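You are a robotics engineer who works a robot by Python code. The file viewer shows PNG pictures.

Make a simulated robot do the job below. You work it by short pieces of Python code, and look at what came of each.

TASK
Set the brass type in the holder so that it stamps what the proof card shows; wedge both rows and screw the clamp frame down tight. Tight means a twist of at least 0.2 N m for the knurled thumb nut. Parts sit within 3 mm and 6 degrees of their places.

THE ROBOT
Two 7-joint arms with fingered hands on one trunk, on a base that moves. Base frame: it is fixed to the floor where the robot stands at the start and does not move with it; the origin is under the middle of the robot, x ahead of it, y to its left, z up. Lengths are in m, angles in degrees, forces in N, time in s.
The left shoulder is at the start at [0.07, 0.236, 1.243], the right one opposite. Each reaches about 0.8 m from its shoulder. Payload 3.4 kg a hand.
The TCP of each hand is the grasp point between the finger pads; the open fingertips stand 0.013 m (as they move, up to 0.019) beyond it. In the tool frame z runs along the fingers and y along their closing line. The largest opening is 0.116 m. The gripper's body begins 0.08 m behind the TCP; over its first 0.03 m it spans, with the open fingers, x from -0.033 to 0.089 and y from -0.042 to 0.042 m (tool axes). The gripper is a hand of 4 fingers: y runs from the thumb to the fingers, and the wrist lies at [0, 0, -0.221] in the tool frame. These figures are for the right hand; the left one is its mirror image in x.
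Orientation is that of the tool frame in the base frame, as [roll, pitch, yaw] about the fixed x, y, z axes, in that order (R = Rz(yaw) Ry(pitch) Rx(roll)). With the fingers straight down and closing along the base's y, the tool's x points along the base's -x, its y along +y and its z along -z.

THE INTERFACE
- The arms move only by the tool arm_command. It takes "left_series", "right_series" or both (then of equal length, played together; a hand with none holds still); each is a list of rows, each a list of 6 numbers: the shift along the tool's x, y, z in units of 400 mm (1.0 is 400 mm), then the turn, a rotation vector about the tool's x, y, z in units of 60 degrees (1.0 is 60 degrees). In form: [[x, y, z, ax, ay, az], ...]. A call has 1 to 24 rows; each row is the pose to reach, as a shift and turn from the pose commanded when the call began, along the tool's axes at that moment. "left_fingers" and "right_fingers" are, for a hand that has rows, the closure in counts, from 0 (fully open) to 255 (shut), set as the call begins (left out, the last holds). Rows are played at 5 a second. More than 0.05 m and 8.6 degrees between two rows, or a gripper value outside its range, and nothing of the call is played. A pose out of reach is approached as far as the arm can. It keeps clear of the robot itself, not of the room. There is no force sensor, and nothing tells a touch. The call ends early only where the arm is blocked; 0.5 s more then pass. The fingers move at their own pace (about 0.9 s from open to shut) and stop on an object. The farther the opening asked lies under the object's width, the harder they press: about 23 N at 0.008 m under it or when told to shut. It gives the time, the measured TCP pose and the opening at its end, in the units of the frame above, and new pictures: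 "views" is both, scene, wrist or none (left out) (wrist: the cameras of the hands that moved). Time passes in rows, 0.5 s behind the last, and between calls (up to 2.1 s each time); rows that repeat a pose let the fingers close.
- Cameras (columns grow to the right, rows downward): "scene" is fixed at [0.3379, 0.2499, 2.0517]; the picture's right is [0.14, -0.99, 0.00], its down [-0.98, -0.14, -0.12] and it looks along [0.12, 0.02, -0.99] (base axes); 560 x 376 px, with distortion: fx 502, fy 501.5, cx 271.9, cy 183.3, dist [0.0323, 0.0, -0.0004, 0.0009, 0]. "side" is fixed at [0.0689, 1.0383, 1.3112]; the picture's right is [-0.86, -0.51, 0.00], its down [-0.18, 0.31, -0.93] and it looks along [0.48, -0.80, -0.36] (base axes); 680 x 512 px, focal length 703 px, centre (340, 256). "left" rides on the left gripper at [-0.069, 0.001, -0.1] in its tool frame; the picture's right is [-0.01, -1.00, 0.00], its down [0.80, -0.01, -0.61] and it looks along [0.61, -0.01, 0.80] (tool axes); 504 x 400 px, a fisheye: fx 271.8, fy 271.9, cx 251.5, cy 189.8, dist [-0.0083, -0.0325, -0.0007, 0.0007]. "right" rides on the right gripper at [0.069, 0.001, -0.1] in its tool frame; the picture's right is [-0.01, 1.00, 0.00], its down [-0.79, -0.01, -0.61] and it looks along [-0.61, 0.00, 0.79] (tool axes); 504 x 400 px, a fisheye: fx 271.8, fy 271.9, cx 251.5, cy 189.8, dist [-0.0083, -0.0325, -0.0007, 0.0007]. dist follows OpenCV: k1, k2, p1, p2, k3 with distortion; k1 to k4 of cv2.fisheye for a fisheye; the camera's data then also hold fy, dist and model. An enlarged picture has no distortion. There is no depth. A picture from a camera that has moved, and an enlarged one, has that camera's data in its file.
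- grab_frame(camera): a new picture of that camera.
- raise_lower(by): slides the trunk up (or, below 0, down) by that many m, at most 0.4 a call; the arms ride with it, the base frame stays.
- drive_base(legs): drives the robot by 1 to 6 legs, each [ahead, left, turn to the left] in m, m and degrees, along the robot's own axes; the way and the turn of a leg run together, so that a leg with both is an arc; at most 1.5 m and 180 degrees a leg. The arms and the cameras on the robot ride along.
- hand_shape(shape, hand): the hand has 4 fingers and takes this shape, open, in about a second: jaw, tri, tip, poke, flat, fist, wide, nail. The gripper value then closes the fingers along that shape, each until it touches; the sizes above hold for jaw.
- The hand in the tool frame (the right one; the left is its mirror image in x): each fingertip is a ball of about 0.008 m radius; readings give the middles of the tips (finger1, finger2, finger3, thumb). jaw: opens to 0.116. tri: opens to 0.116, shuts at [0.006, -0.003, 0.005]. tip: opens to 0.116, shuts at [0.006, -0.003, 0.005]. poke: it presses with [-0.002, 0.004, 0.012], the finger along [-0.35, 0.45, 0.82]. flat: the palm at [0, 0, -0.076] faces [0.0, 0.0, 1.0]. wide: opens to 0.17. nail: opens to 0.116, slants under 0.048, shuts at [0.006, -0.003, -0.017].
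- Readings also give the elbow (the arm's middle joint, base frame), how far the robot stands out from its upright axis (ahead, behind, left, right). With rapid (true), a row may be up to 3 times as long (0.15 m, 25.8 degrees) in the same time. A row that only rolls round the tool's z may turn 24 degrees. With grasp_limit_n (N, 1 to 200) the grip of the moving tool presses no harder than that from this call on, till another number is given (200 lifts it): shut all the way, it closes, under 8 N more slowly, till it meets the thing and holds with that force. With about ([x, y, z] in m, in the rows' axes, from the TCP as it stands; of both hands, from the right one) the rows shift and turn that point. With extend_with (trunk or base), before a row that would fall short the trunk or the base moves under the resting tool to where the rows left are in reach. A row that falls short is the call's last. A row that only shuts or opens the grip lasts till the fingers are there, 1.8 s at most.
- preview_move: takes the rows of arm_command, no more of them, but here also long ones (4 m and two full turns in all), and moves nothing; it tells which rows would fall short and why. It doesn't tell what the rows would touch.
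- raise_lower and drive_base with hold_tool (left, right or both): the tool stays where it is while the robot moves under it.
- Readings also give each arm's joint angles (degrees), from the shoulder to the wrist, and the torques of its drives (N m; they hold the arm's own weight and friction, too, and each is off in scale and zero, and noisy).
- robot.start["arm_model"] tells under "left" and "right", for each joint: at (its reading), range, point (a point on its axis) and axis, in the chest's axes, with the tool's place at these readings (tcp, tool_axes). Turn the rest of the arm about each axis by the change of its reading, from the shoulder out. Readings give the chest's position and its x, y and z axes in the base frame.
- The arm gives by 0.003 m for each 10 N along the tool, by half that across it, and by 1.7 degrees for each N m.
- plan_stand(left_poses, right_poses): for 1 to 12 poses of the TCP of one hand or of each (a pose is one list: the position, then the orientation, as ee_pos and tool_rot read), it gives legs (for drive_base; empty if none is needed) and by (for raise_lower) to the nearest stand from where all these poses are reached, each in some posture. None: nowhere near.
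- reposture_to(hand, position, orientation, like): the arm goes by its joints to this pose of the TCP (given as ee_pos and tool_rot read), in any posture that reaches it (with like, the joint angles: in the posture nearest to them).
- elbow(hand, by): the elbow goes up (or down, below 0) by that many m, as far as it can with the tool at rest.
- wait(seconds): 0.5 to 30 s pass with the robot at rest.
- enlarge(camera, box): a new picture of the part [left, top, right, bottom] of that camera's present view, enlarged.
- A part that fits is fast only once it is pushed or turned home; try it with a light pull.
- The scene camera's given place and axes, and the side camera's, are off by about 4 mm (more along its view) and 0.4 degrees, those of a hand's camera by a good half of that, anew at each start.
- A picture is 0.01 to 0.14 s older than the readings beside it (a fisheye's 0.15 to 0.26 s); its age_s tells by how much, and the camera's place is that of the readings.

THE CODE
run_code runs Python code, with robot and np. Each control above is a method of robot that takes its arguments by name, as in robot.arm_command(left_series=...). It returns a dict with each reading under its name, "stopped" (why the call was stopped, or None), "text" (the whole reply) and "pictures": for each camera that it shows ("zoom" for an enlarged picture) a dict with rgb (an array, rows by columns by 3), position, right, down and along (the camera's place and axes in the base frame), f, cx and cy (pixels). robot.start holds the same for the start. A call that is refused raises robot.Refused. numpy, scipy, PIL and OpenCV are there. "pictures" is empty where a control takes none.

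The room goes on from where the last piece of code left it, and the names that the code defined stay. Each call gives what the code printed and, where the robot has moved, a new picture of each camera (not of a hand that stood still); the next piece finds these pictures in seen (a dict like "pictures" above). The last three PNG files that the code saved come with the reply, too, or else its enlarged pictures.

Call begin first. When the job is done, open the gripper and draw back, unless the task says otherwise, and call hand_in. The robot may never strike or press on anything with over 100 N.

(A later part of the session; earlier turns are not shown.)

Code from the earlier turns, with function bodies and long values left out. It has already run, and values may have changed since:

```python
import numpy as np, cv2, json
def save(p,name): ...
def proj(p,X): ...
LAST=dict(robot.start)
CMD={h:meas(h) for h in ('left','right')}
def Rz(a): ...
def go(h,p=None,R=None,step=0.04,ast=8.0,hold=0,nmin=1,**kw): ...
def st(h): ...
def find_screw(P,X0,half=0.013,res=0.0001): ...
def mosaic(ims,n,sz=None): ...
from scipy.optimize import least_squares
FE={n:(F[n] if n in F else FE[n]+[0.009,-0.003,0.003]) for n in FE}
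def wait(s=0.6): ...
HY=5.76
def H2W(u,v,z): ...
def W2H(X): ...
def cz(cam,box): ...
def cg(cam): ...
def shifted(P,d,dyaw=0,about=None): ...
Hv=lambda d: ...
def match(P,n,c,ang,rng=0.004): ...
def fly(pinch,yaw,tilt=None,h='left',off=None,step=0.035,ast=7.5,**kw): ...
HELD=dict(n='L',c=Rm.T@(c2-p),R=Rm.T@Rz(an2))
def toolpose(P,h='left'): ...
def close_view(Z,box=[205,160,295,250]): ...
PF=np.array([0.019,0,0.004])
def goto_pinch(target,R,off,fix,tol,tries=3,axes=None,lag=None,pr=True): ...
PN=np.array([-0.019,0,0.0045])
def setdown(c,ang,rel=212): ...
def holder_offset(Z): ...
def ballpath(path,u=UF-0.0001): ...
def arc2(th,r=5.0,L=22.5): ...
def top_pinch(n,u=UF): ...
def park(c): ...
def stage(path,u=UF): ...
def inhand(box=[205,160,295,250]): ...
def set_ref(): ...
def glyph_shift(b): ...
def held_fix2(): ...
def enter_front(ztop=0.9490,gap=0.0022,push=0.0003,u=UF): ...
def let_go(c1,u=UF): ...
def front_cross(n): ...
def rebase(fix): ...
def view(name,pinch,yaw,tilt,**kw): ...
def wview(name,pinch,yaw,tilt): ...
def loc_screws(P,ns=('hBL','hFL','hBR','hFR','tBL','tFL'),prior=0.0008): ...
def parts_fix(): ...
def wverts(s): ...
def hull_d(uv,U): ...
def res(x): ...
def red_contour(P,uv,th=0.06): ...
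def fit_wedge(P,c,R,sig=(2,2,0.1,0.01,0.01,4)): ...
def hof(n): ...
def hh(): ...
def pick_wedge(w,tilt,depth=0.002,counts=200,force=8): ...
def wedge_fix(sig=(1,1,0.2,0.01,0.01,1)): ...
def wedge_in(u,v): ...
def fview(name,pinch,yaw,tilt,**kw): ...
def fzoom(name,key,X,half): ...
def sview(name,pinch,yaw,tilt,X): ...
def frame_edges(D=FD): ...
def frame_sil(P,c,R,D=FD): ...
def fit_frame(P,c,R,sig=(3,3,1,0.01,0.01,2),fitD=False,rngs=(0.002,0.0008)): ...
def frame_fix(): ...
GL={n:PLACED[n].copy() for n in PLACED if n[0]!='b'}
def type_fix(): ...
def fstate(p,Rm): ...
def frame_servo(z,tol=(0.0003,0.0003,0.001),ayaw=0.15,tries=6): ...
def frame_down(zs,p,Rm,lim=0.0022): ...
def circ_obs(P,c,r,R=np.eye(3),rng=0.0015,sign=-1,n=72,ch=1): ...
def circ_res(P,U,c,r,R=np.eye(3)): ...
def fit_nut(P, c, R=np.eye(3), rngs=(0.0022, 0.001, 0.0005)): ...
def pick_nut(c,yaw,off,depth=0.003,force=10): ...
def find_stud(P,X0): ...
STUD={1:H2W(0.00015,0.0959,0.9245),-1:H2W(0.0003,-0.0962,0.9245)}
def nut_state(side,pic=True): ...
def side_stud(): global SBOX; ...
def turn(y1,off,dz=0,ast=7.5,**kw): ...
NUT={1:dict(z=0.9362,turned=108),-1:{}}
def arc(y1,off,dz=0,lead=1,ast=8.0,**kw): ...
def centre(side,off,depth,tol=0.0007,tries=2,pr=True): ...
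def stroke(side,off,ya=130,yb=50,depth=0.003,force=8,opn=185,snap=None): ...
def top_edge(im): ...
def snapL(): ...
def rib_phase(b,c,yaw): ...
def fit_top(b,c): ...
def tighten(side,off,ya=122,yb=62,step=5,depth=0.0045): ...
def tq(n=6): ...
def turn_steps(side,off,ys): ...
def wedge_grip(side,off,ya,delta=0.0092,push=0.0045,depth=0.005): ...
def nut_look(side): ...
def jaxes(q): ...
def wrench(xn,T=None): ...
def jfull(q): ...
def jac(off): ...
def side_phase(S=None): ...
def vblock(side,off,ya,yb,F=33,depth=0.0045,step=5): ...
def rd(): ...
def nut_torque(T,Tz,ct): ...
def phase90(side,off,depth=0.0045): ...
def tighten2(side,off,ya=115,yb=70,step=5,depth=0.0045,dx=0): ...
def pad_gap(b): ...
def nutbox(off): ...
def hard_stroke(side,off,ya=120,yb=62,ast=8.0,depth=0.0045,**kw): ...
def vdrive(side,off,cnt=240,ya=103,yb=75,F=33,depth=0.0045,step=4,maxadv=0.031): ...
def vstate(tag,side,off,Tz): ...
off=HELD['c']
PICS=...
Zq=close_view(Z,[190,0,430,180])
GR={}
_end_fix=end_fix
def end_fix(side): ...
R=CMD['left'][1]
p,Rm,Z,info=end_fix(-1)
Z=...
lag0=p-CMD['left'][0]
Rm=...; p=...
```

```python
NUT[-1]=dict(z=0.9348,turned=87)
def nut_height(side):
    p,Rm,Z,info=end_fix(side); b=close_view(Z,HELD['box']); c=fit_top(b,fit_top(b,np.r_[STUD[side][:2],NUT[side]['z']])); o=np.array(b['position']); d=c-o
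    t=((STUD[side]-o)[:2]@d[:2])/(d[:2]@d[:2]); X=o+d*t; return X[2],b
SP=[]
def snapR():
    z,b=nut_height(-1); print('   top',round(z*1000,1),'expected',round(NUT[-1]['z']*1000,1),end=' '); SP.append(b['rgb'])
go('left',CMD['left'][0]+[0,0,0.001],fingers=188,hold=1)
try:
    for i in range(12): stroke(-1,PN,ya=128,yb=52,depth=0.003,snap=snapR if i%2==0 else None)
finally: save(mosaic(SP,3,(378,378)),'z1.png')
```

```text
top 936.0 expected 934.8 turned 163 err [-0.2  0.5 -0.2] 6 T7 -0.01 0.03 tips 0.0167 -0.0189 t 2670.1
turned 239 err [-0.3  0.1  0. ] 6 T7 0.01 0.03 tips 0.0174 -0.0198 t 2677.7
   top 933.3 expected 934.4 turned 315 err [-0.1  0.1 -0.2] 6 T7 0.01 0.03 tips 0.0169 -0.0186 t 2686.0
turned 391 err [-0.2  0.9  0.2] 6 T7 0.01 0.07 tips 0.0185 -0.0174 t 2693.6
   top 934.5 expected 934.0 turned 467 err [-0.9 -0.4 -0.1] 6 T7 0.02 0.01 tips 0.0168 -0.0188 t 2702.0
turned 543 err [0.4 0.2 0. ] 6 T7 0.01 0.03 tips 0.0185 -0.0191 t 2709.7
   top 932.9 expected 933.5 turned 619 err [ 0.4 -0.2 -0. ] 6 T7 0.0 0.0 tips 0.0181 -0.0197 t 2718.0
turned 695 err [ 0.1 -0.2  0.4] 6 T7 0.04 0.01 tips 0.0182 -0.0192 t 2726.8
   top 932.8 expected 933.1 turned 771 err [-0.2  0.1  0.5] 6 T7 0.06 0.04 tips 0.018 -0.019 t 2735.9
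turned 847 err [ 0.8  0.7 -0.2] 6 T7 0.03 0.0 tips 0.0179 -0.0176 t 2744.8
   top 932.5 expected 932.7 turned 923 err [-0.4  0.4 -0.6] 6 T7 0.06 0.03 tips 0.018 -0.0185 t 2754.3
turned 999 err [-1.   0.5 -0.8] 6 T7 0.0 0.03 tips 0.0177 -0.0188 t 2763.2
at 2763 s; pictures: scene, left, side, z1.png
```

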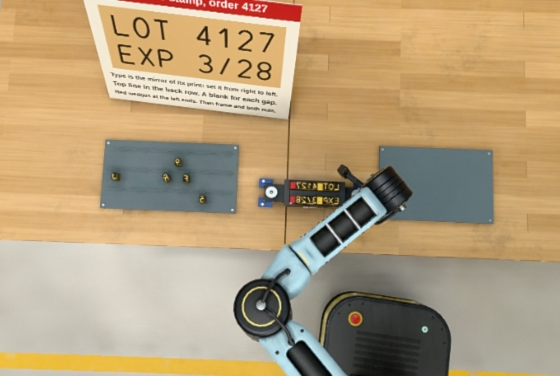

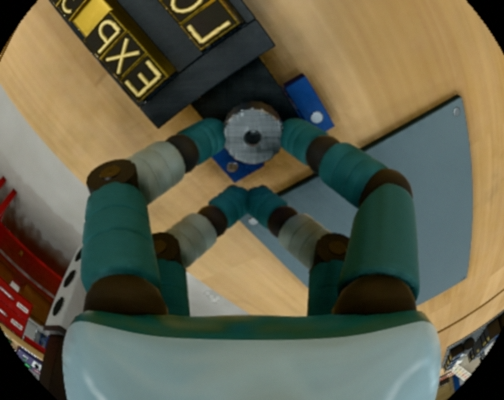

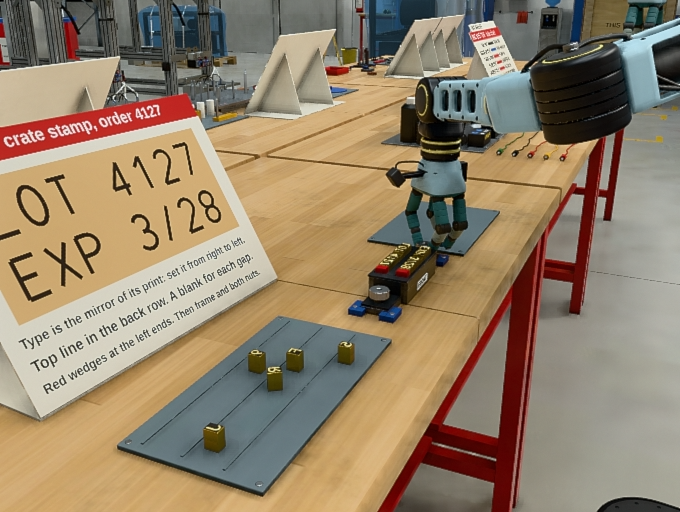

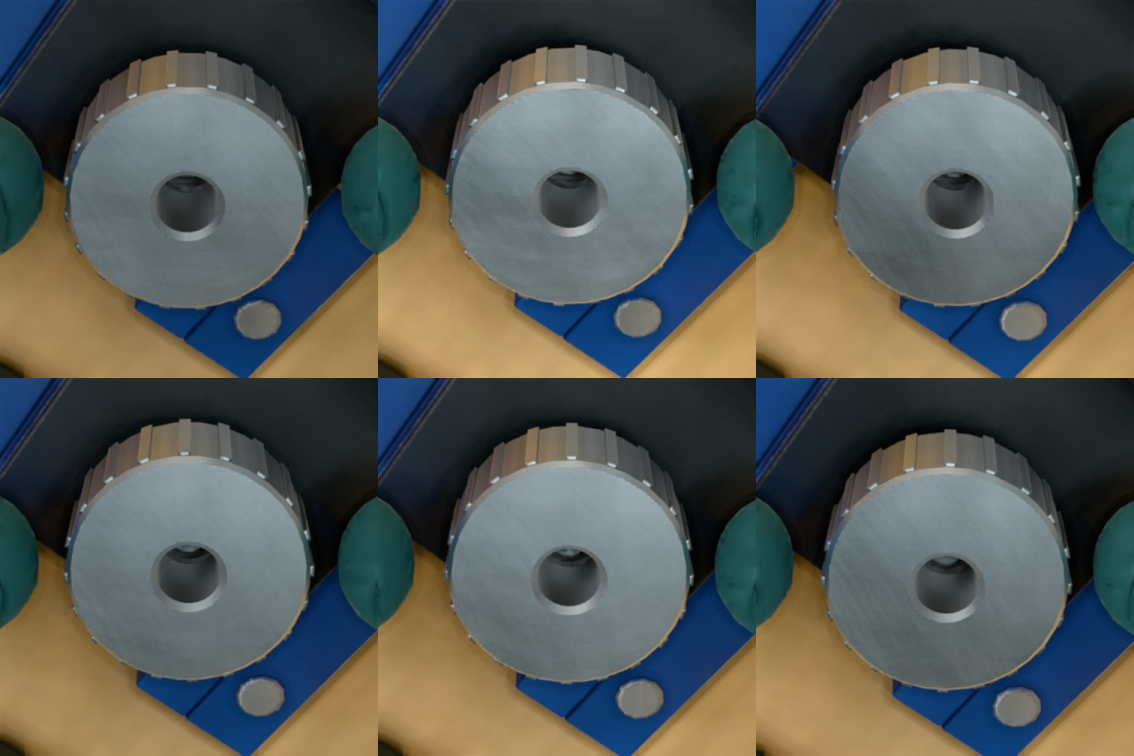

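```python
for i in range(4): stroke(-1,PN,ya=128,yb=52,depth=0.003)
LOG=[]
def wrap18(a): return (a+9)%18-9
def log_stroke(side,off,ya=124,yb=58,step=11,depth=0.0042,stop=0.5):
    arc(HY+ya,off,fingers=185,lead=2); e=centre(side,off,depth,tol=0.0005,tries=4)[0]; Tz=tq(4); b,c,ph0,ct,yw=nut_look(side)
    go('left',fingers=255,grasp_limit_n=200,hold=3); k=(1,2) if off[0]>0 else (0,3); ims=[]; print('centred',e,'phase open',round(ph0,1))
    for y in np.arange(ya,yb-0.1,-step):
        if y<ya: arc(HY+y,off,lead=0); NUT[side]['turned']+=step
        T1=np.array(LAST['left_joint torques']); T=(T1+2*tq(2))/3; b,c,ph,ct,yw=nut_look(side); F,tn=nut_torque(T,Tz,ct); ft=LAST['left_fingertips']; ims.append(b['rgb'][20:440])
        print(' turned',NUT[side]['turned'],'yaw',y,'phase',round(ph,1),'rel',round(wrap18(ph-y),1),'T7',round(T[6]-Tz[6],2),'F',F.round(1),'twist',round(tn,2),(ct*1000).round(1),ft[k[0]][1],ft[k[1]][1]); LOG.append((NUT[side]['turned'],y,ph,tn,T[6]-Tz[6],*F))
        if tn>stop: break
    return ims
for i in range(3):
    ims=log_stroke(-1,PN); NUT[-1]['z']-=0.00018
    if LOG[-1][3]>0.07: break
save(mosaic(ims,4,(378,315)),'z0.png')
```

```text
turned 1075 err [-0.2 -0.1 -0. ] 6 T7 0.03 0.03 tips 0.0187 -0.0185 t 2770.9
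turned 1151 err [ 0.2  0.  -0. ] 6 T7 0.03 0.03 tips 0.018 -0.0179 t 2778.4
turned 1227 err [ 0.8  0.4 -0.4] 6 T7 0.04 0.0 tips 0.0181 -0.0177 t 2786.0
turned 1303 err [-0.   0.8  0.2] 6 T7 0.02 0.03 tips 0.0179 -0.018 t 2793.5
centred [-0.15  0.41  0.01] phase open 4.5
 turned 1303 yaw 124.0 phase 2.2 rel 4.2 T7 0.04 F [-0.3 -0.2 -1.6] twist -0.05 [-17.4   1.   -0.1] 0.0167 -0.0174
 turned 1314 yaw 113.0 phase -0.4 rel -5.4 T7 -0.02 F [ 0.6 -1.2 -0.6] twist 0.01 [-17.4  -0.5   0.8] 0.0167 -0.0165
 turned 1325 yaw 102.0 phase 3.2 rel -8.8 T7 -0.02 F [-0.2  0.3 -1.3] twist 0.03 [-17.1   0.2   0.5] 0.0167 -0.0165
 turned 1336 yaw 91.0 phase -7.6 rel -8.6 T7 0.03 F [ 0.7  1.2 -1.3] twist -0.01 [-18.6   0.3  -0.2] 0.0167 -0.0184
 turned 1347 yaw 80.0 phase -0.1 rel -8.1 T7 0.02 F [ 0.3  1.2 -0.7] twist 0.0 [-16.9  -0.3   0.8] 0.0167 -0.0184
 turned 1358 yaw 69.0 phase -5.1 rel -2.1 T7 0.0 F [ 0.4  0.8 -1. ] twist 0.01 [-18.6  -1.3  -1.4] 0.0167 -0.0184
 turned 1369 yaw 58.0 phase -2.2 rel -6.2 T7 0.02 F [ 1.5 -0.1 -0.7] twist -0.03 [-17.8  -0.3  -0.4] 0.0167 -0.0184
centred [ 0.3  -0.44  0.38] phase open -5.3
 turned 1369 yaw 124.0 phase -3.5 rel -1.5 T7 0.02 F [-0.5 -0.3 -0.9] twist -0.03 [-18.3   0.8   1.2] 0.0167 -0.0188
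 turned 1380 yaw 113.0 phase -5.6 rel 7.4 T7 0.0 F [ 2.1 -0.2 -0.6] twist -0.0 [-19.1  -0.7   0.1] 0.0167 -0.017
 turned 1391 yaw 102.0 phase -4.4 rel 1.6 T7 -0.03 F [ 1.2 -2.  -0.2] twist 0.01 [-18.6   1.    0.8] 0.0167 -0.0169
 turned 1402 yaw 91.0 phase 7.7 rel 6.7 T7 -0.01 F [ 3.1 -0.6 -2.2] twist 0.0 [-18.8  -0.8   0.4] 0.0167 -0.0169
 turned 1413 yaw 80.0 phase -5.9 rel 4.1 T7 0.0 F [ 0.4  1.  -1.3] twist 0.02 [-17.4  -0.2   2.1] 0.0167 -0.0184
 turned 1424 yaw 69.0 phase 1.7 rel 4.7 T7 -0.04 F [-0.7 -4.  -0.2] twist -0.02 [-18.3   0.6   0.8] 0.0167 -0.0171
 turned 1435 yaw 58.0 phase 8.1 rel 4.1 T7 -0.06 F [-0.5 -3.9  0.2] twist -0.0 [-19.3   0.3   0.4] 0.0167 -0.0181
centred [ 0.26 -0.15  0.15] phase open 5.9
 turned 1435 yaw 124.0 phase -6.9 rel -4.9 T7 0.09 F [-1.3  3.1 -3.8] twist -0.05 [-18.2   0.1   0.1] 0.0179 -0.0166
 turned 1446 yaw 113.0 phase 1.4 rel -3.6 T7 0.01 F [ 0.6  2.9 -3.4] twist 0.04 [-18.7   0.2  -0.4] 0.0179 -0.0166
 turned 1457 yaw 102.0 phase -7.9 rel -1.9 T7 -0.03 F [ 1.7  1.8 -3.8] twist 0.07 [-18.4   0.3   0.8] 0.0179 -0.0165
 turned 1468 yaw 91.0 phase 1.9 rel 0.9 T7 0.0 F [ 3.2  1.8 -3.4] twist 0.03 [-19.2  -0.9  -0.7] 0.0171 -0.0165
 turned 1479 yaw 80.0 phase -7.6 rel 2.4 T7 0.0 F [ 2.7 -0.7 -2.4] twist -0.02 [-19.4  -0.7   0.2] 0.0179 -0.0172
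 turned 1490 yaw 69.0 phase -3.3 rel -0.3 T7 0.01 F [-0.6  3.2 -5.4] twist 0.05 [-18.3  -0.5   0.9] 0.0167 -0.0178
 turned 1501 yaw 58.0 phase 3.3 rel -0.7 T7 -0.03 F [ 0.7 -2.6 -2.7] twist -0.01 [-18.4  -0.1   0.4] 0.0167 -0.0178
at 2877 s; pictures: scene, left, side, z0.png
```

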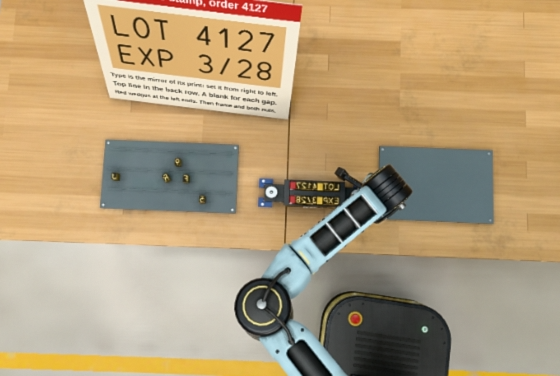

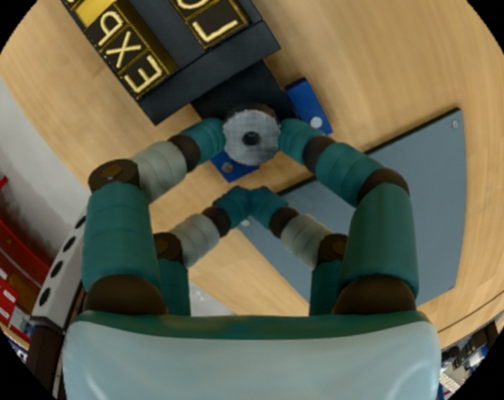

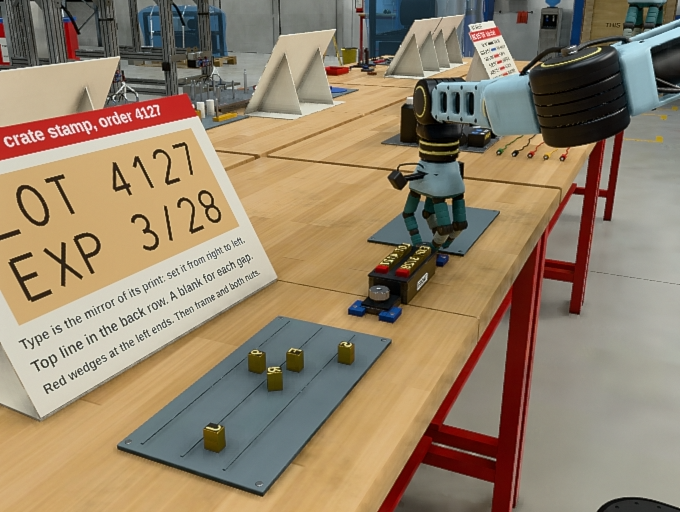

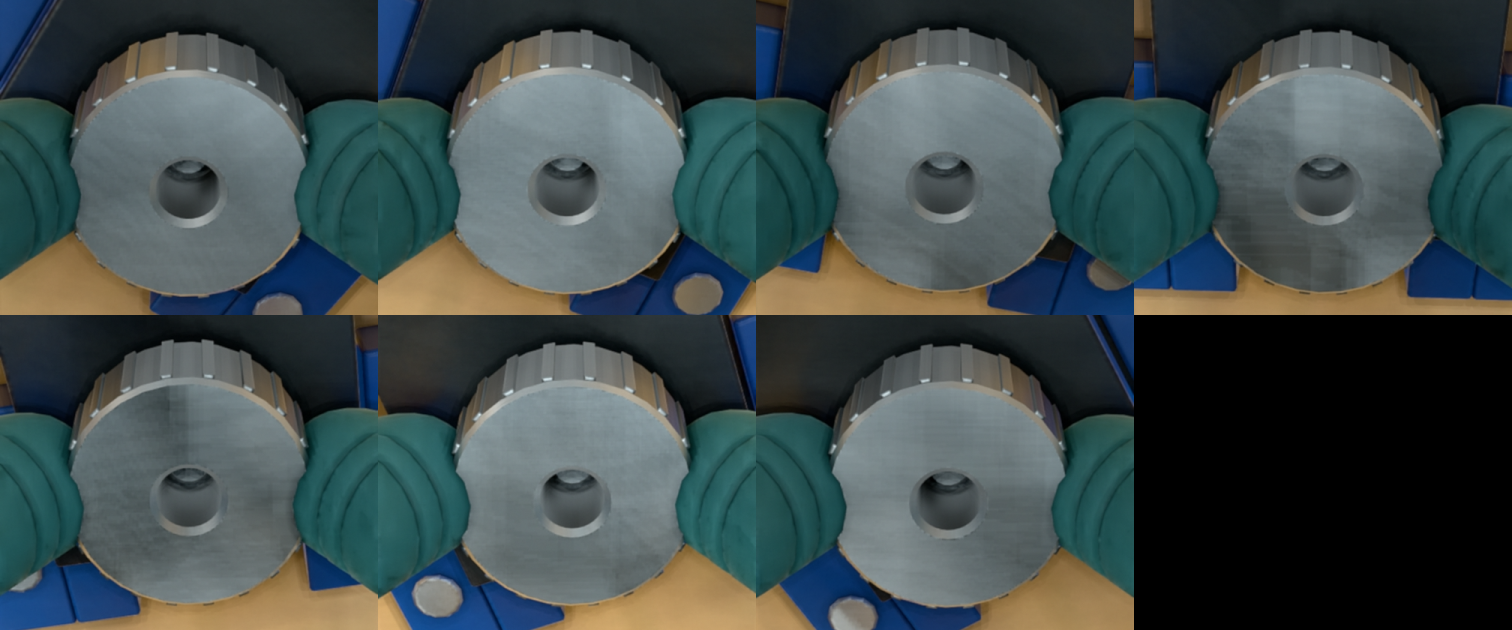

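```python
import inspect
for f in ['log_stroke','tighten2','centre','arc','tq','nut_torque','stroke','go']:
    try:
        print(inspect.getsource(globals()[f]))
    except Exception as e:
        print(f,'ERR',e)
print(NUT, PN, PF)
st()
```

```text
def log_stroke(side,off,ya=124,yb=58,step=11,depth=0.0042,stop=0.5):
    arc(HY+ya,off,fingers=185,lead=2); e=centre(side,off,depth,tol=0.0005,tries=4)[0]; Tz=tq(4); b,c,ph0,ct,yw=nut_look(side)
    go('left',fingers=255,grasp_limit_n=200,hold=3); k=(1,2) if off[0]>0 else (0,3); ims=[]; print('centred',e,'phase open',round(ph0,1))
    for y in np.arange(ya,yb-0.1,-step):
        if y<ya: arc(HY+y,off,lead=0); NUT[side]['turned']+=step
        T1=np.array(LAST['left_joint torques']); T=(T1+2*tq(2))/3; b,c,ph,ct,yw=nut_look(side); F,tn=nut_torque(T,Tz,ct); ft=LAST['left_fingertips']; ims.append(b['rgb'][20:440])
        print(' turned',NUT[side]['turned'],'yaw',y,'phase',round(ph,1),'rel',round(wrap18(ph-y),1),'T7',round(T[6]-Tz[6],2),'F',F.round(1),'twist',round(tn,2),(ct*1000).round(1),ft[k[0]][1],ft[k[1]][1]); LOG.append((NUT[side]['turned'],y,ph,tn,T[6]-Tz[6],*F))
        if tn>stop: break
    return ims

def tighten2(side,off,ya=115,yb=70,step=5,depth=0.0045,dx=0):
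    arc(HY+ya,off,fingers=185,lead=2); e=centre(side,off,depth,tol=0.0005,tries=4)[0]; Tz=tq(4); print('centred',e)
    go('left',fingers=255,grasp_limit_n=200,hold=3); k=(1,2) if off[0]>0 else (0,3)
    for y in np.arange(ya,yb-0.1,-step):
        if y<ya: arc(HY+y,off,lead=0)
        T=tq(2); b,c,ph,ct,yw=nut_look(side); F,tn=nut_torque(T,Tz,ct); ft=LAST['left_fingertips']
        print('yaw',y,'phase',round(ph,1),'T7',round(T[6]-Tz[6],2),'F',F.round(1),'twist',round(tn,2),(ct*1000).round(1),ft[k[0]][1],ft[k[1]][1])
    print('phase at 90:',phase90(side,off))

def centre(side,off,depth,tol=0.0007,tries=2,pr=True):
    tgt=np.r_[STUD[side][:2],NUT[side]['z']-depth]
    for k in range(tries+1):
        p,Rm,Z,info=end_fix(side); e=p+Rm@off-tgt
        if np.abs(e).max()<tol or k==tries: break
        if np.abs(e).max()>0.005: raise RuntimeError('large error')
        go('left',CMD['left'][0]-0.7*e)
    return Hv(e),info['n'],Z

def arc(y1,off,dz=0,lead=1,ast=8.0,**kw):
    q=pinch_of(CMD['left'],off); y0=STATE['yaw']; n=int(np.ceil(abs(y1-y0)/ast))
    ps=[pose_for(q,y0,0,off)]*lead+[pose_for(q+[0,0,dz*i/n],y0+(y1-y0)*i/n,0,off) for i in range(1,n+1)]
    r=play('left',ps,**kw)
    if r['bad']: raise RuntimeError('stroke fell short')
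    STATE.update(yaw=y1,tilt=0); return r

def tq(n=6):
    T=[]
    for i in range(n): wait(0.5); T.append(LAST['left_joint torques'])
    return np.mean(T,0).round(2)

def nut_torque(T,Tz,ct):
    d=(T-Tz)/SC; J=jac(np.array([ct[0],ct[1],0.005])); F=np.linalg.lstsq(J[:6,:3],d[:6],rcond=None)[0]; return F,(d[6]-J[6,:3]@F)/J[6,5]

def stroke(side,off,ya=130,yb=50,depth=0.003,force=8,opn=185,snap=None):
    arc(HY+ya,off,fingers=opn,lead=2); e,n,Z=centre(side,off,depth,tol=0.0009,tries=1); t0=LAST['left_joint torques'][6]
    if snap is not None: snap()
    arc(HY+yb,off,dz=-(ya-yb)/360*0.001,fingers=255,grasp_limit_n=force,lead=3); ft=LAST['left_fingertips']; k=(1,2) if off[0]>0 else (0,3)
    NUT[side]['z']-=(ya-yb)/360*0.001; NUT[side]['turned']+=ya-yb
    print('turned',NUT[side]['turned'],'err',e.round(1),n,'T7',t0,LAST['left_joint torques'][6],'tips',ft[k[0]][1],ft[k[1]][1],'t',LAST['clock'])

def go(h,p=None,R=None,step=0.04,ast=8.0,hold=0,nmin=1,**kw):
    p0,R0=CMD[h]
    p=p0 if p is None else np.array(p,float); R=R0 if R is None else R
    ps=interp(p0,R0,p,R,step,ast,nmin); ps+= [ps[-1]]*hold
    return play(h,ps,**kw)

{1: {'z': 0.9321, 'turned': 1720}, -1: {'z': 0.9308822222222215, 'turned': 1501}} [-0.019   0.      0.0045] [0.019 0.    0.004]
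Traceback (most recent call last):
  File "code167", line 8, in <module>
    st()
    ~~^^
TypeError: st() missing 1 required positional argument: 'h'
at 2877 s; pictures: none, as the robot has not moved
```

```python
ims=log_stroke(-1,PN,step=11,stop=0.3)
from PIL import Image
print(ims[0].shape)
save(mosaic(ims,4) if False else np.concatenate([np.concatenate(ims[:3],1),np.concatenate((ims[3:]+ims[-1:]*3)[:3],1)],0),'s.png') if False else None
Image.fromarray(np.concatenate([np.concatenate(ims[:3],1),np.concatenate((ims[3:]+ims[-1:]*3)[:3],1)],0)).save('s.png')
```

```text
centred [0.36 1.02 0.11] phase open -0.6
 turned 1501 yaw 124.0 phase 2.3 rel 4.3 T7 -0.02 F [ 0.9 -0.3 -0.6] twist 0.03 [-15.9   0.9   0.8] 0.0175 -0.017
 turned 1512 yaw 113.0 phase -5.4 rel 7.6 T7 -0.02 F [-0.6  3.3 -2.1] twist 0.09 [-17.9   0.6  -1.3] 0.0175 -0.017
 turned 1523 yaw 102.0 phase 2.4 rel 8.4 T7 0.0 F [-1.   4.5 -0.1] twist 0.08 [-16.7   0.4   0.1] 0.0175 -0.017
 turned 1534 yaw 91.0 phase -7.7 rel -8.7 T7 -0.01 F [1.2 2.  0.9] twist 0.05 [-16.9   0.5  -0.1] 0.0175 -0.017
 turned 1545 yaw 80.0 phase -0.3 rel -8.3 T7 -0.0 F [ 2.8  4.1 -0.8] twist 0.08 [-17.7   0.4  -0.6] 0.0175 -0.017
 turned 1556 yaw 69.0 phase 4.4 rel 7.4 T7 -0.01 F [ 2.4  3.8 -0.7] twist 0.09 [-18.1   0.7   0.1] 0.0175 -0.018
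 turned 1567 yaw 58.0 phase -3.7 rel -7.7 T7 -0.01 F [ 3.6  4.5 -2.7] twist 0.09 [-16.9   0.2   1.4] 0.0175 -0.018
(420, 504, 3)
at 2907 s; pictures: scene, side, s.png
```

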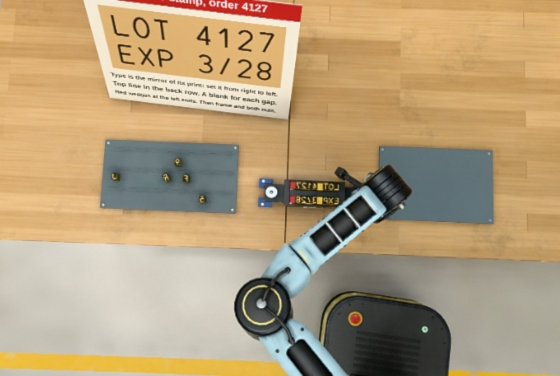

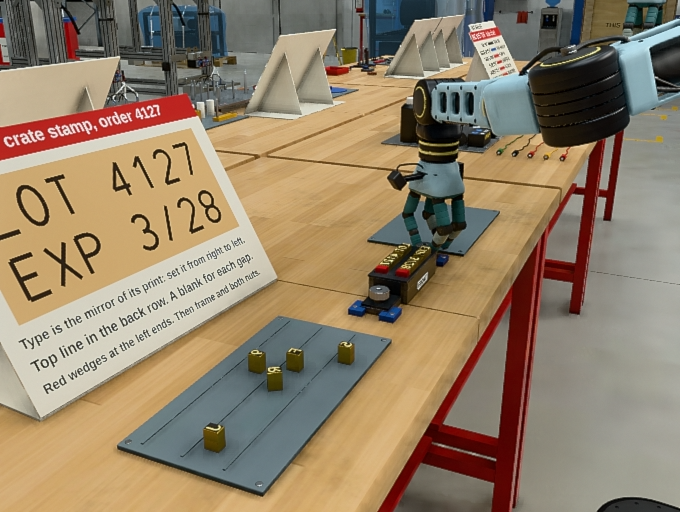

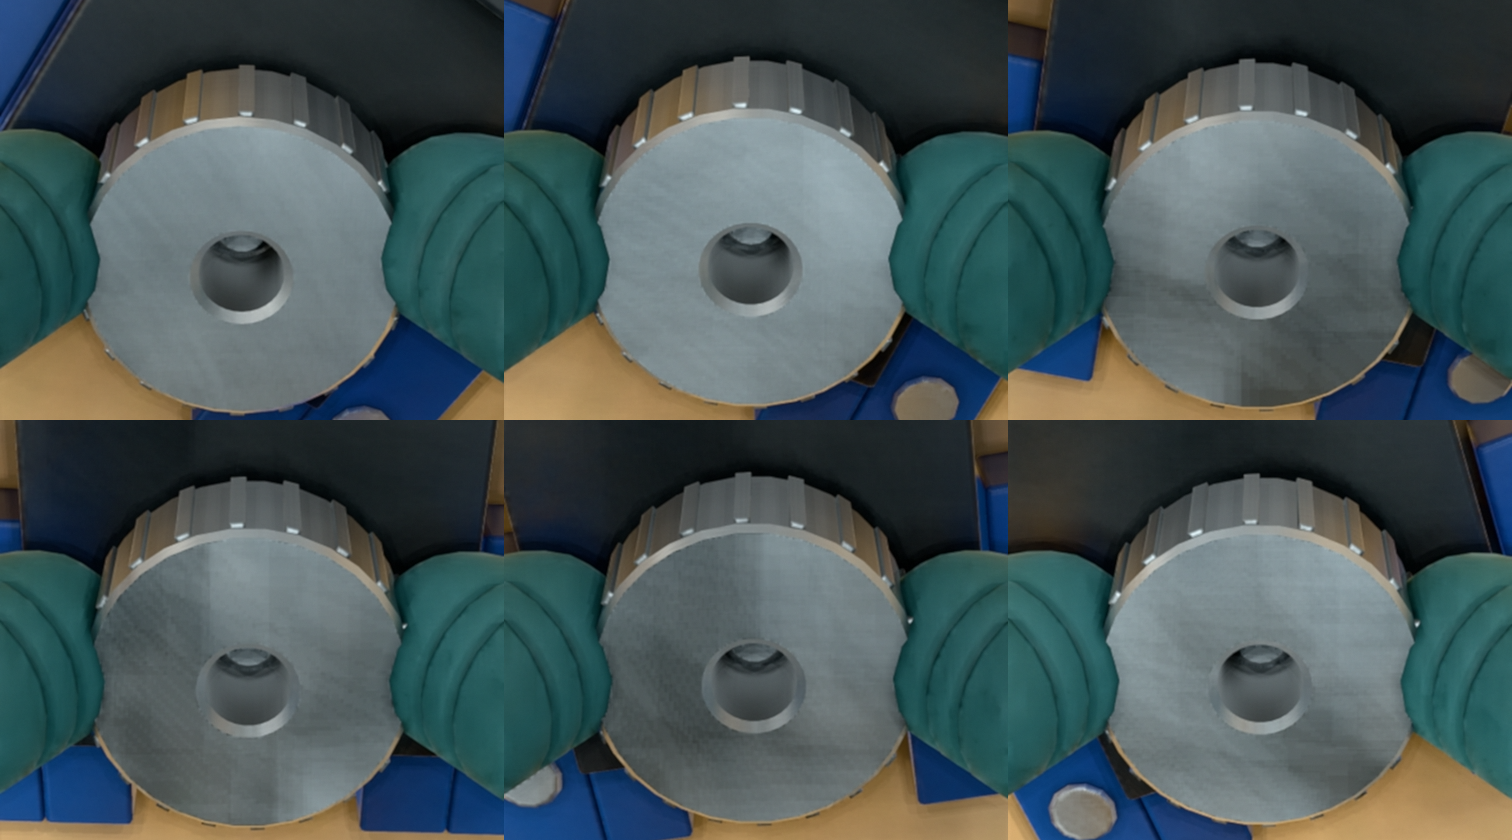

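```python
NUT[-1]['z']-=0.00018
def mos(ims,n=4,sc=0.7):
    import cv2
    ims=[cv2.resize(i,None,fx=sc,fy=sc,interpolation=cv2.INTER_AREA) for i in ims]
    while len(ims)%n: ims.append(np.zeros_like(ims[0]))
    Image.fromarray(np.concatenate([np.concatenate(ims[i:i+n],1) for i in range(0,len(ims),n)],0)).save('s.png')
ims=log_stroke(-1,PN,step=6,stop=0.35); mos(ims)
```

```text
centred [ 0.   -0.39 -0.14] phase open -6.8
 turned 1567 yaw 124.0 phase -4.1 rel -2.1 T7 0.03 F [-0.5  0.5 -1.4] twist -0.03 [-18.1   0.8   0.6] 0.0176 -0.0191
 turned 1573 yaw 118.0 phase -6.0 rel 2.0 T7 0.0 F [-0.1  1.1 -1.2] twist 0.01 [-17.7   0.1   0.7] 0.0176 -0.0171
 turned 1579 yaw 112.0 phase 3.1 rel -0.9 T7 0.03 F [ 0.5  2.8 -1.2] twist 0.01 [-17.8   0.5   0.3] 0.0176 -0.017
 turned 1585 yaw 106.0 phase -0.2 rel 1.8 T7 0.02 F [ 1.9  2.5 -0.7] twist 0.02 [-18.1  -0.2  -0.4] 0.0176 -0.017
 turned 1591 yaw 100.0 phase -7.9 rel 0.1 T7 0.04 F [ 0.4  3.4 -1.6] twist 0.02 [-18.1   0.1  -0.1] 0.0176 -0.017
 turned 1597 yaw 94.0 phase 3.3 rel -0.7 T7 0.01 F [ 0.4  3.9 -1.4] twist 0.05 [-17.7   0.3   0.8] 0.0176 -0.017
 turned 1603 yaw 88.0 phase 3.9 rel 5.9 T7 0.07 F [ 1.   4.2 -1.4] twist -0.01 [-18.5  -1.6  -0. ] 0.0161 -0.0173
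 turned 1609 yaw 82.0 phase -4.7 rel 3.3 T7 0.03 F [ 0.1  3.6 -1.4] twist 0.02 [-18.   -0.8   0.1] 0.017 -0.0173
 turned 1615 yaw 76.0 phase -7.1 rel 6.9 T7 0.03 F [ 0.1  3.  -2.6] twist 0.02 [-18.4  -1.6   0.3] 0.017 -0.0173
 turned 1621 yaw 70.0 phase 5.0 rel 7.0 T7 0.04 F [ 1.1  2.9 -2.5] twist 0.01 [-18.4  -1.5   1.1] 0.017 -0.0173
 turned 1627 yaw 64.0 phase -2.2 rel 5.8 T7 0.06 F [-0.4  4.1 -3.8] twist -0.0 [-18.8  -1.2   0.7] 0.017 -0.0173
 turned 1633 yaw 58.0 phase 7.5 rel 3.5 T7 0.02 F [ 0.   2.3 -1.1] twist 0.02 [-17.8  -0.7   0.7] 0.017 -0.0173
at 2942 s; pictures: scene, side, s.png
```

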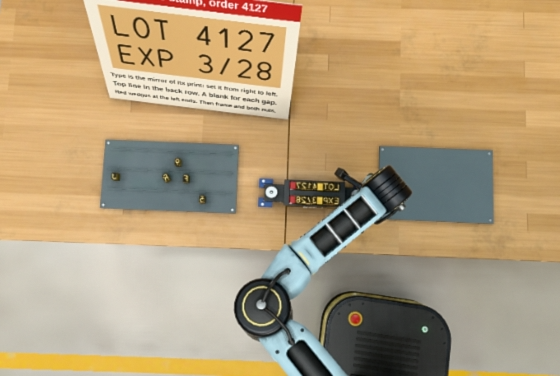

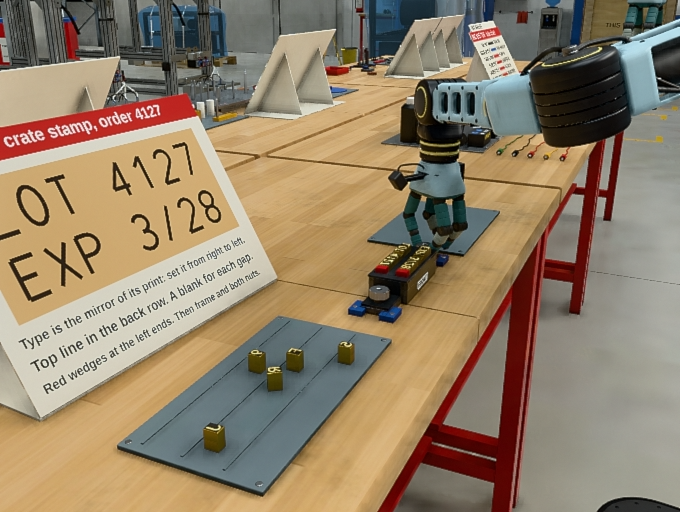

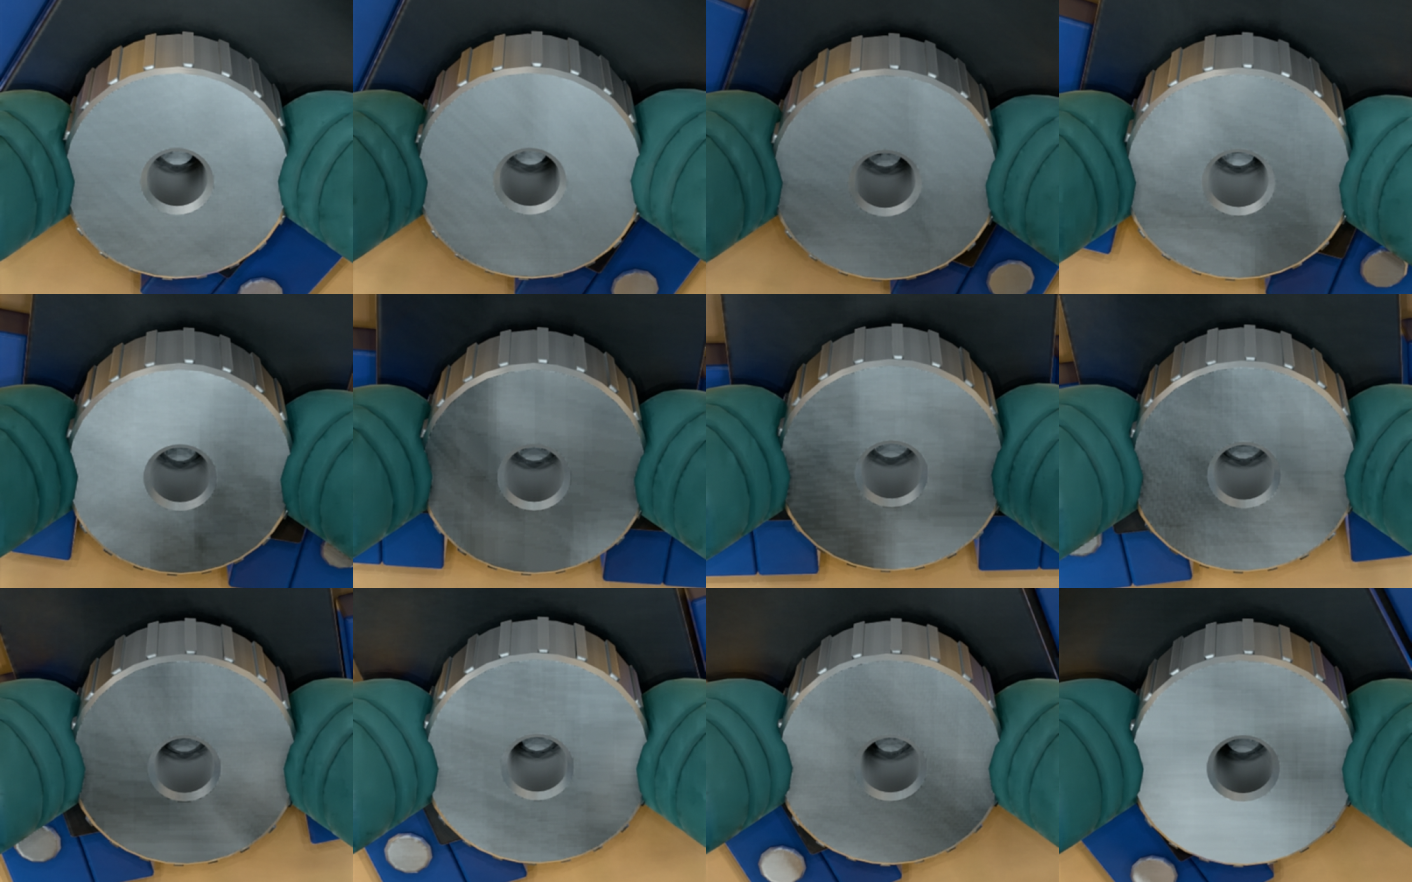

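```python
NUT[-1]['z']-=0.00018
ims=log_stroke(-1,PN,step=11,stop=0.35); mos(ims)
```

```text
centred [ 0.08 -0.1   0.1 ] phase open 4.9
 turned 1633 yaw 124.0 phase 8.1 rel -7.9 T7 0.01 F [ 0.1 -0.9 -0.8] twist -0.03 [-18.4   0.8   0.2] 0.017 -0.0186
 turned 1644 yaw 113.0 phase 2.1 rel -2.9 T7 0.01 F [-1.1  0.9 -2. ] twist 0.0 [-17.8  -0.    0.3] 0.017 -0.018
 turned 1655 yaw 102.0 phase 7.3 rel -4.7 T7 0.02 F [ 0.   1.3 -3. ] twist -0.01 [-17.4  -0.3   0.7] 0.017 -0.018
 turned 1666 yaw 91.0 phase -3.9 rel -4.9 T7 0.01 F [ 0.1 -0.9 -5.7] twist -0.03 [-18.    0.5   1.9] 0.017 -0.018
 turned 1677 yaw 80.0 phase 7.9 rel -0.1 T7 0.01 F [ 0.1 -0.3 -4.5] twist -0.02 [-17.6  -0.3   1.9] 0.017 -0.0183
 turned 1688 yaw 69.0 phase -3.5 rel -0.5 T7 0.0 F [ 0.   0.5 -3.3] twist 0.01 [-17.9  -0.5   1.3] 0.017 -0.0183
 turned 1699 yaw 58.0 phase 0.2 rel -3.8 T7 -0.03 F [-0.4 -1.8 -4.3] twist 0.0 [-17.6   0.4   1.8] 0.017 -0.0177
at 2969 s; pictures: scene, side, s.png
```

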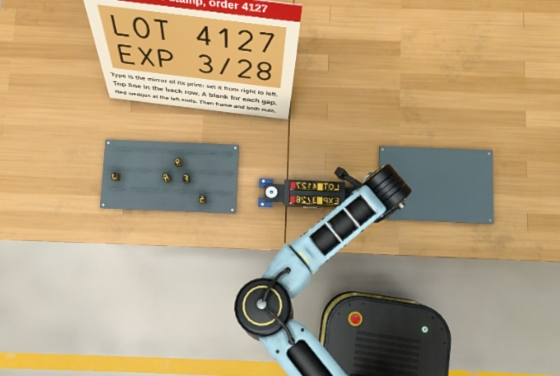

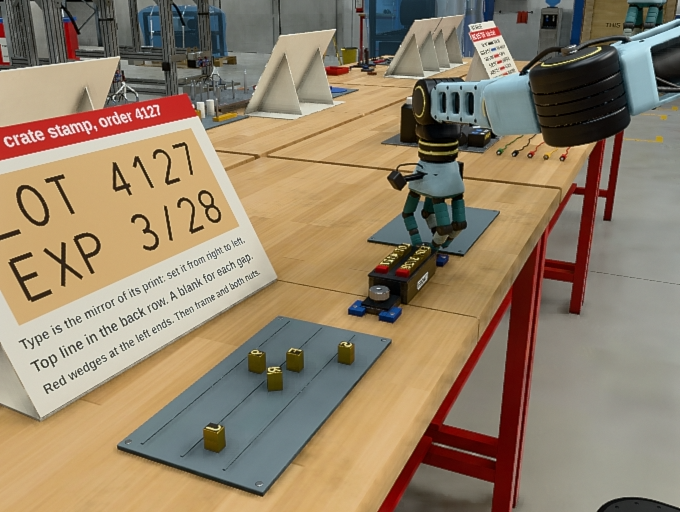

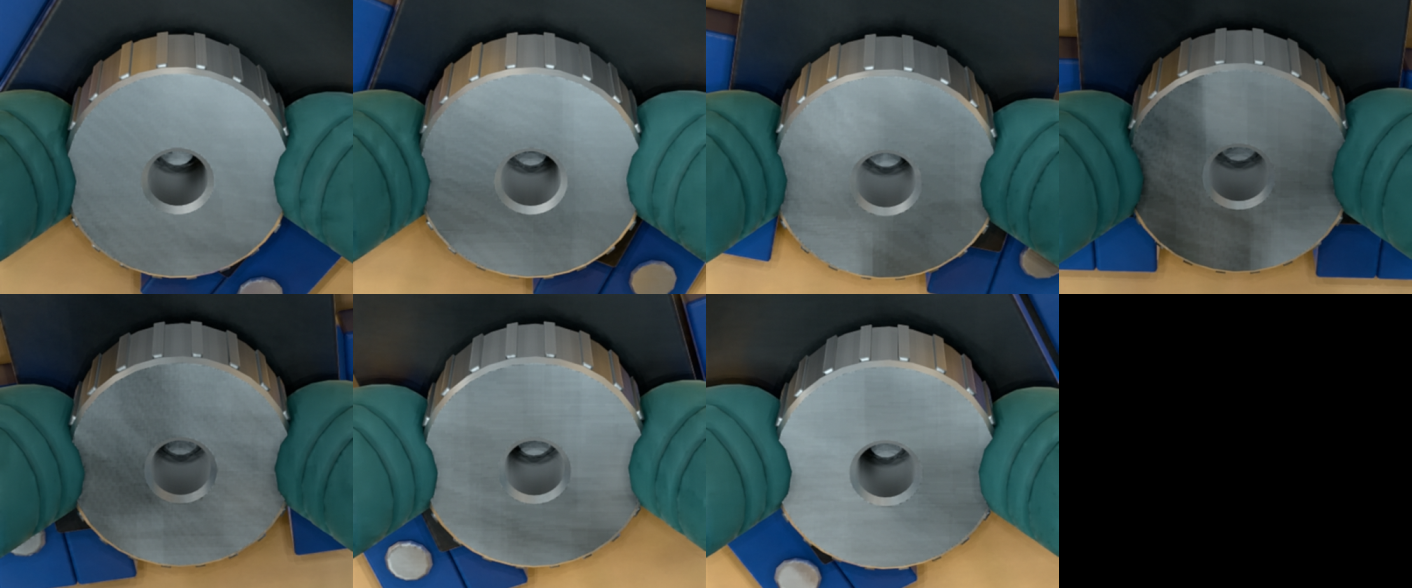

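```python
arc(HY+90,PN,fingers=185,lead=2)
z,b=nut_height(-1); print(z)
Z=cz('left',[110,0,390,260])
uv=proj(cg('side'),STUD[-1]+[0,0,0.002])[0]; print(uv)
S=cz('side',[int(uv[0]-36),int(uv[1]-27),int(uv[0]+36),int(uv[1]+27)])
Image.fromarray(b['rgb']).save('a.png'); Image.fromarray(S['rgb']).save('b.png')
print(STUD)
```

```text
0.9330473223595772
[424.4062 247.8939]
{1: array([0.4644, 0.2645, 0.9245]), -1: array([0.4835, 0.0734, 0.9245])}
at 2973 s; pictures: scene, left, side, a.png, b.png
```

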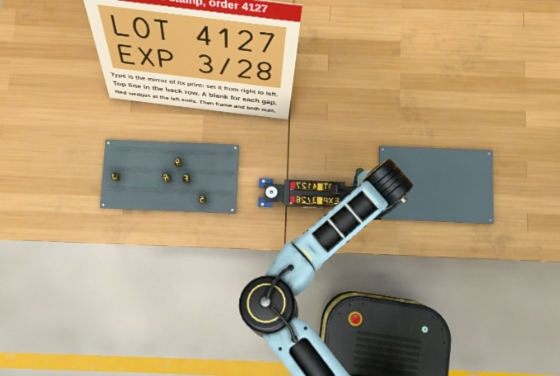

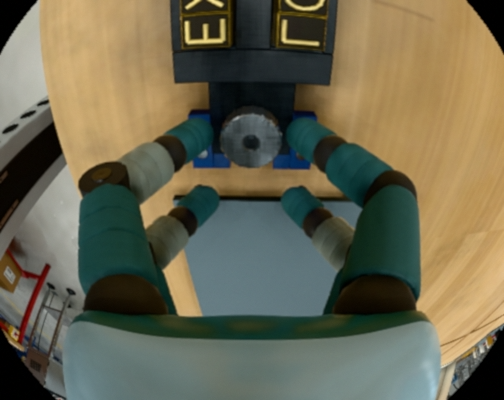

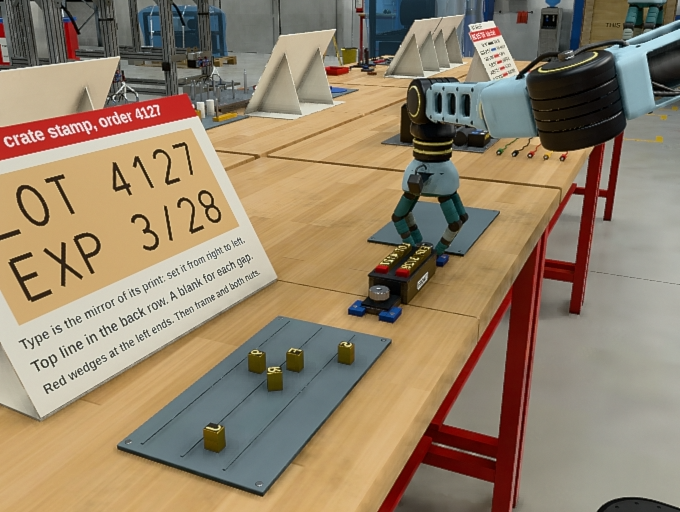

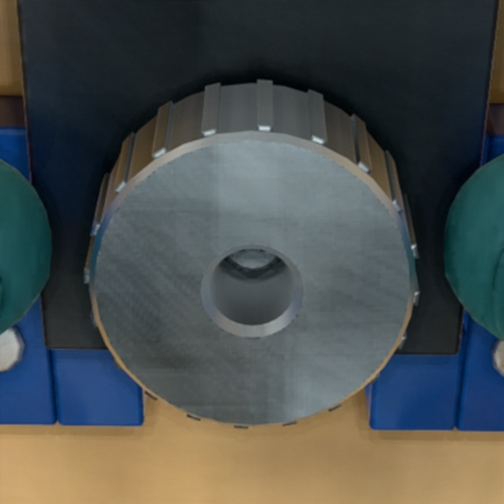

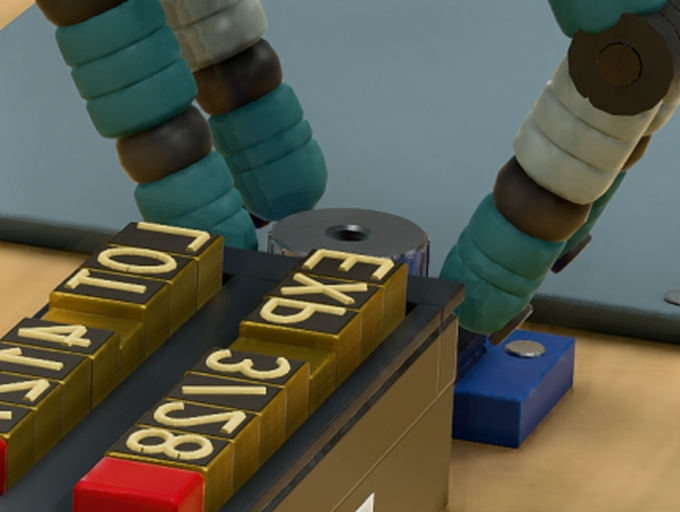

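```python
S0=S; SB2=[int(uv[0]-36),int(uv[1]-27),int(uv[0]+36),int(uv[1]+27)]
NUT[-1]['z']=0.9312
for i in range(3):
    ims=log_stroke(-1,PN,step=22,stop=0.25)
    if LOG[-1][4]<-0.08 or LOG[-1][3]>0.13: break
arc(HY+90,PN,fingers=185,lead=2)
S1=cz('side',SB2); z,b=nut_height(-1); print(z)
import cv2
def crop(S): return cv2.resize(S['rgb'][195:275,260:440],None,fx=4,fy=4,interpolation=cv2.INTER_CUBIC)
Image.fromarray(np.concatenate([crop(S0),crop(S1)],1)).save('b.png')
g0=cv2.cvtColor(S0['rgb'],cv2.COLOR_RGB2GRAY).astype(np.float32); g1=cv2.cvtColor(S1['rgb'],cv2.COLOR_RGB2GRAY).astype(np.float32)
def shift(g0,g1,box):
    x0,y0,x1,y1=box; r=cv2.matchTemplate(g1[y0-8:y1+8,x0-8:x1+8],g0[y0:y1,x0:x1],cv2.TM_CCOEFF_NORMED); iy,ix=np.unravel_index(r.argmax(),r.shape)
    f=lambda a,b,c:0.5*(a-c)/(a-2*b+c)
    return ix-8+f(*r[iy,ix-1:ix+2]),iy-8+f(*r[iy-1:iy+2,ix]),r.max()
print(shift(g0,g1,(325,202,400,244)),shift(g0,g1,(250,290,340,340)), S1['f']/np.linalg.norm(STUD[-1]-S1['position'])/1000)
```

```text
centred [0.11 0.02 0.04] phase open 1.8
 turned 1699 yaw 124.0 phase 7.0 rel 9.0 T7 0.01 F [-0.7 -0.  -1.6] twist -0.01 [-18.1  -0.4   0.8] 0.018 -0.0166
 turned 1721 yaw 102.0 phase 2.2 rel 8.2 T7 0.01 F [ 0.4  2.9 -1.3] twist 0.05 [-18.7   0.1  -0.5] 0.0174 -0.0166
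 turned 1743 yaw 80.0 phase 2.7 rel -5.3 T7 -0.0 F [ 2.6 -0.5  0.5] twist -0.01 [-18.9  -0.8  -0.2] 0.0174 -0.0169
 turned 1765 yaw 58.0 phase -1.7 rel -5.7 T7 -0.02 F [ 1.7 -1.1 -0.4] twist 0.01 [-18.5  -0.7   0.7] 0.0174 -0.0169
centred [-0.08  0.32  0.41] phase open -4.8
 turned 1765 yaw 124.0 phase -5.4 rel -3.4 T7 0.02 F [-0.4  0.2 -1.9] twist -0.02 [-18.2   1.3   0.9] 0.0181 -0.0171
 turned 1787 yaw 102.0 phase -4.0 rel 2.0 T7 -0.02 F [ 0.  -0.9 -1.1] twist 0.01 [-17.8   0.4   0.7] 0.0181 -0.0171
 turned 1809 yaw 80.0 phase -5.7 rel 4.3 T7 -0.04 F [-0.6 -0.3 -1.4] twist 0.04 [-17.4   0.4   1.4] 0.0181 -0.0177
 turned 1831 yaw 58.0 phase -6.6 rel 7.4 T7 -0.07 F [-1.2 -0.3 -0.8] twist 0.08 [-17.3   0.3   1.4] 0.0173 -0.0186
centred [ 0.49 -0.06  0.12] phase open -5.9
 turned 1831 yaw 124.0 phase -4.0 rel -2.0 T7 0.0 F [-1.5 -1.1 -3.7] twist -0.02 [-18.4   0.3   0.5] 0.0183 -0.0164
 turned 1853 yaw 102.0 phase 3.6 rel -8.4 T7 -0.12 F [-3.9 -0.2 -3.5] twist 0.14 [-18.3  -0.1   0.8] 0.0183 -0.0168
 turned 1875 yaw 80.0 phase -0.7 rel -8.7 T7 -0.12 F [-0.4  2.1 -3.3] twist 0.18 [-18.1   0.2   0.5] 0.0183 -0.0168
 turned 1897 yaw 58.0 phase 9.0 rel 5.0 T7 -0.08 F [ 4.5 -0.7 -2.1] twist 0.08 [-14.7  -1.    1. ] 0.0159 -0.0168
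0.9332590795817142
(np.float64(-1.8903107568621635), np.float64(1.2441129833459854), np.float32(0.919612)) (np.float64(-0.0020656760316342115), np.float64(0.00980147160589695), np.float32(0.9991512)) 5.9522139007632955
at 3031 s; pictures: scene, side, b.png
```

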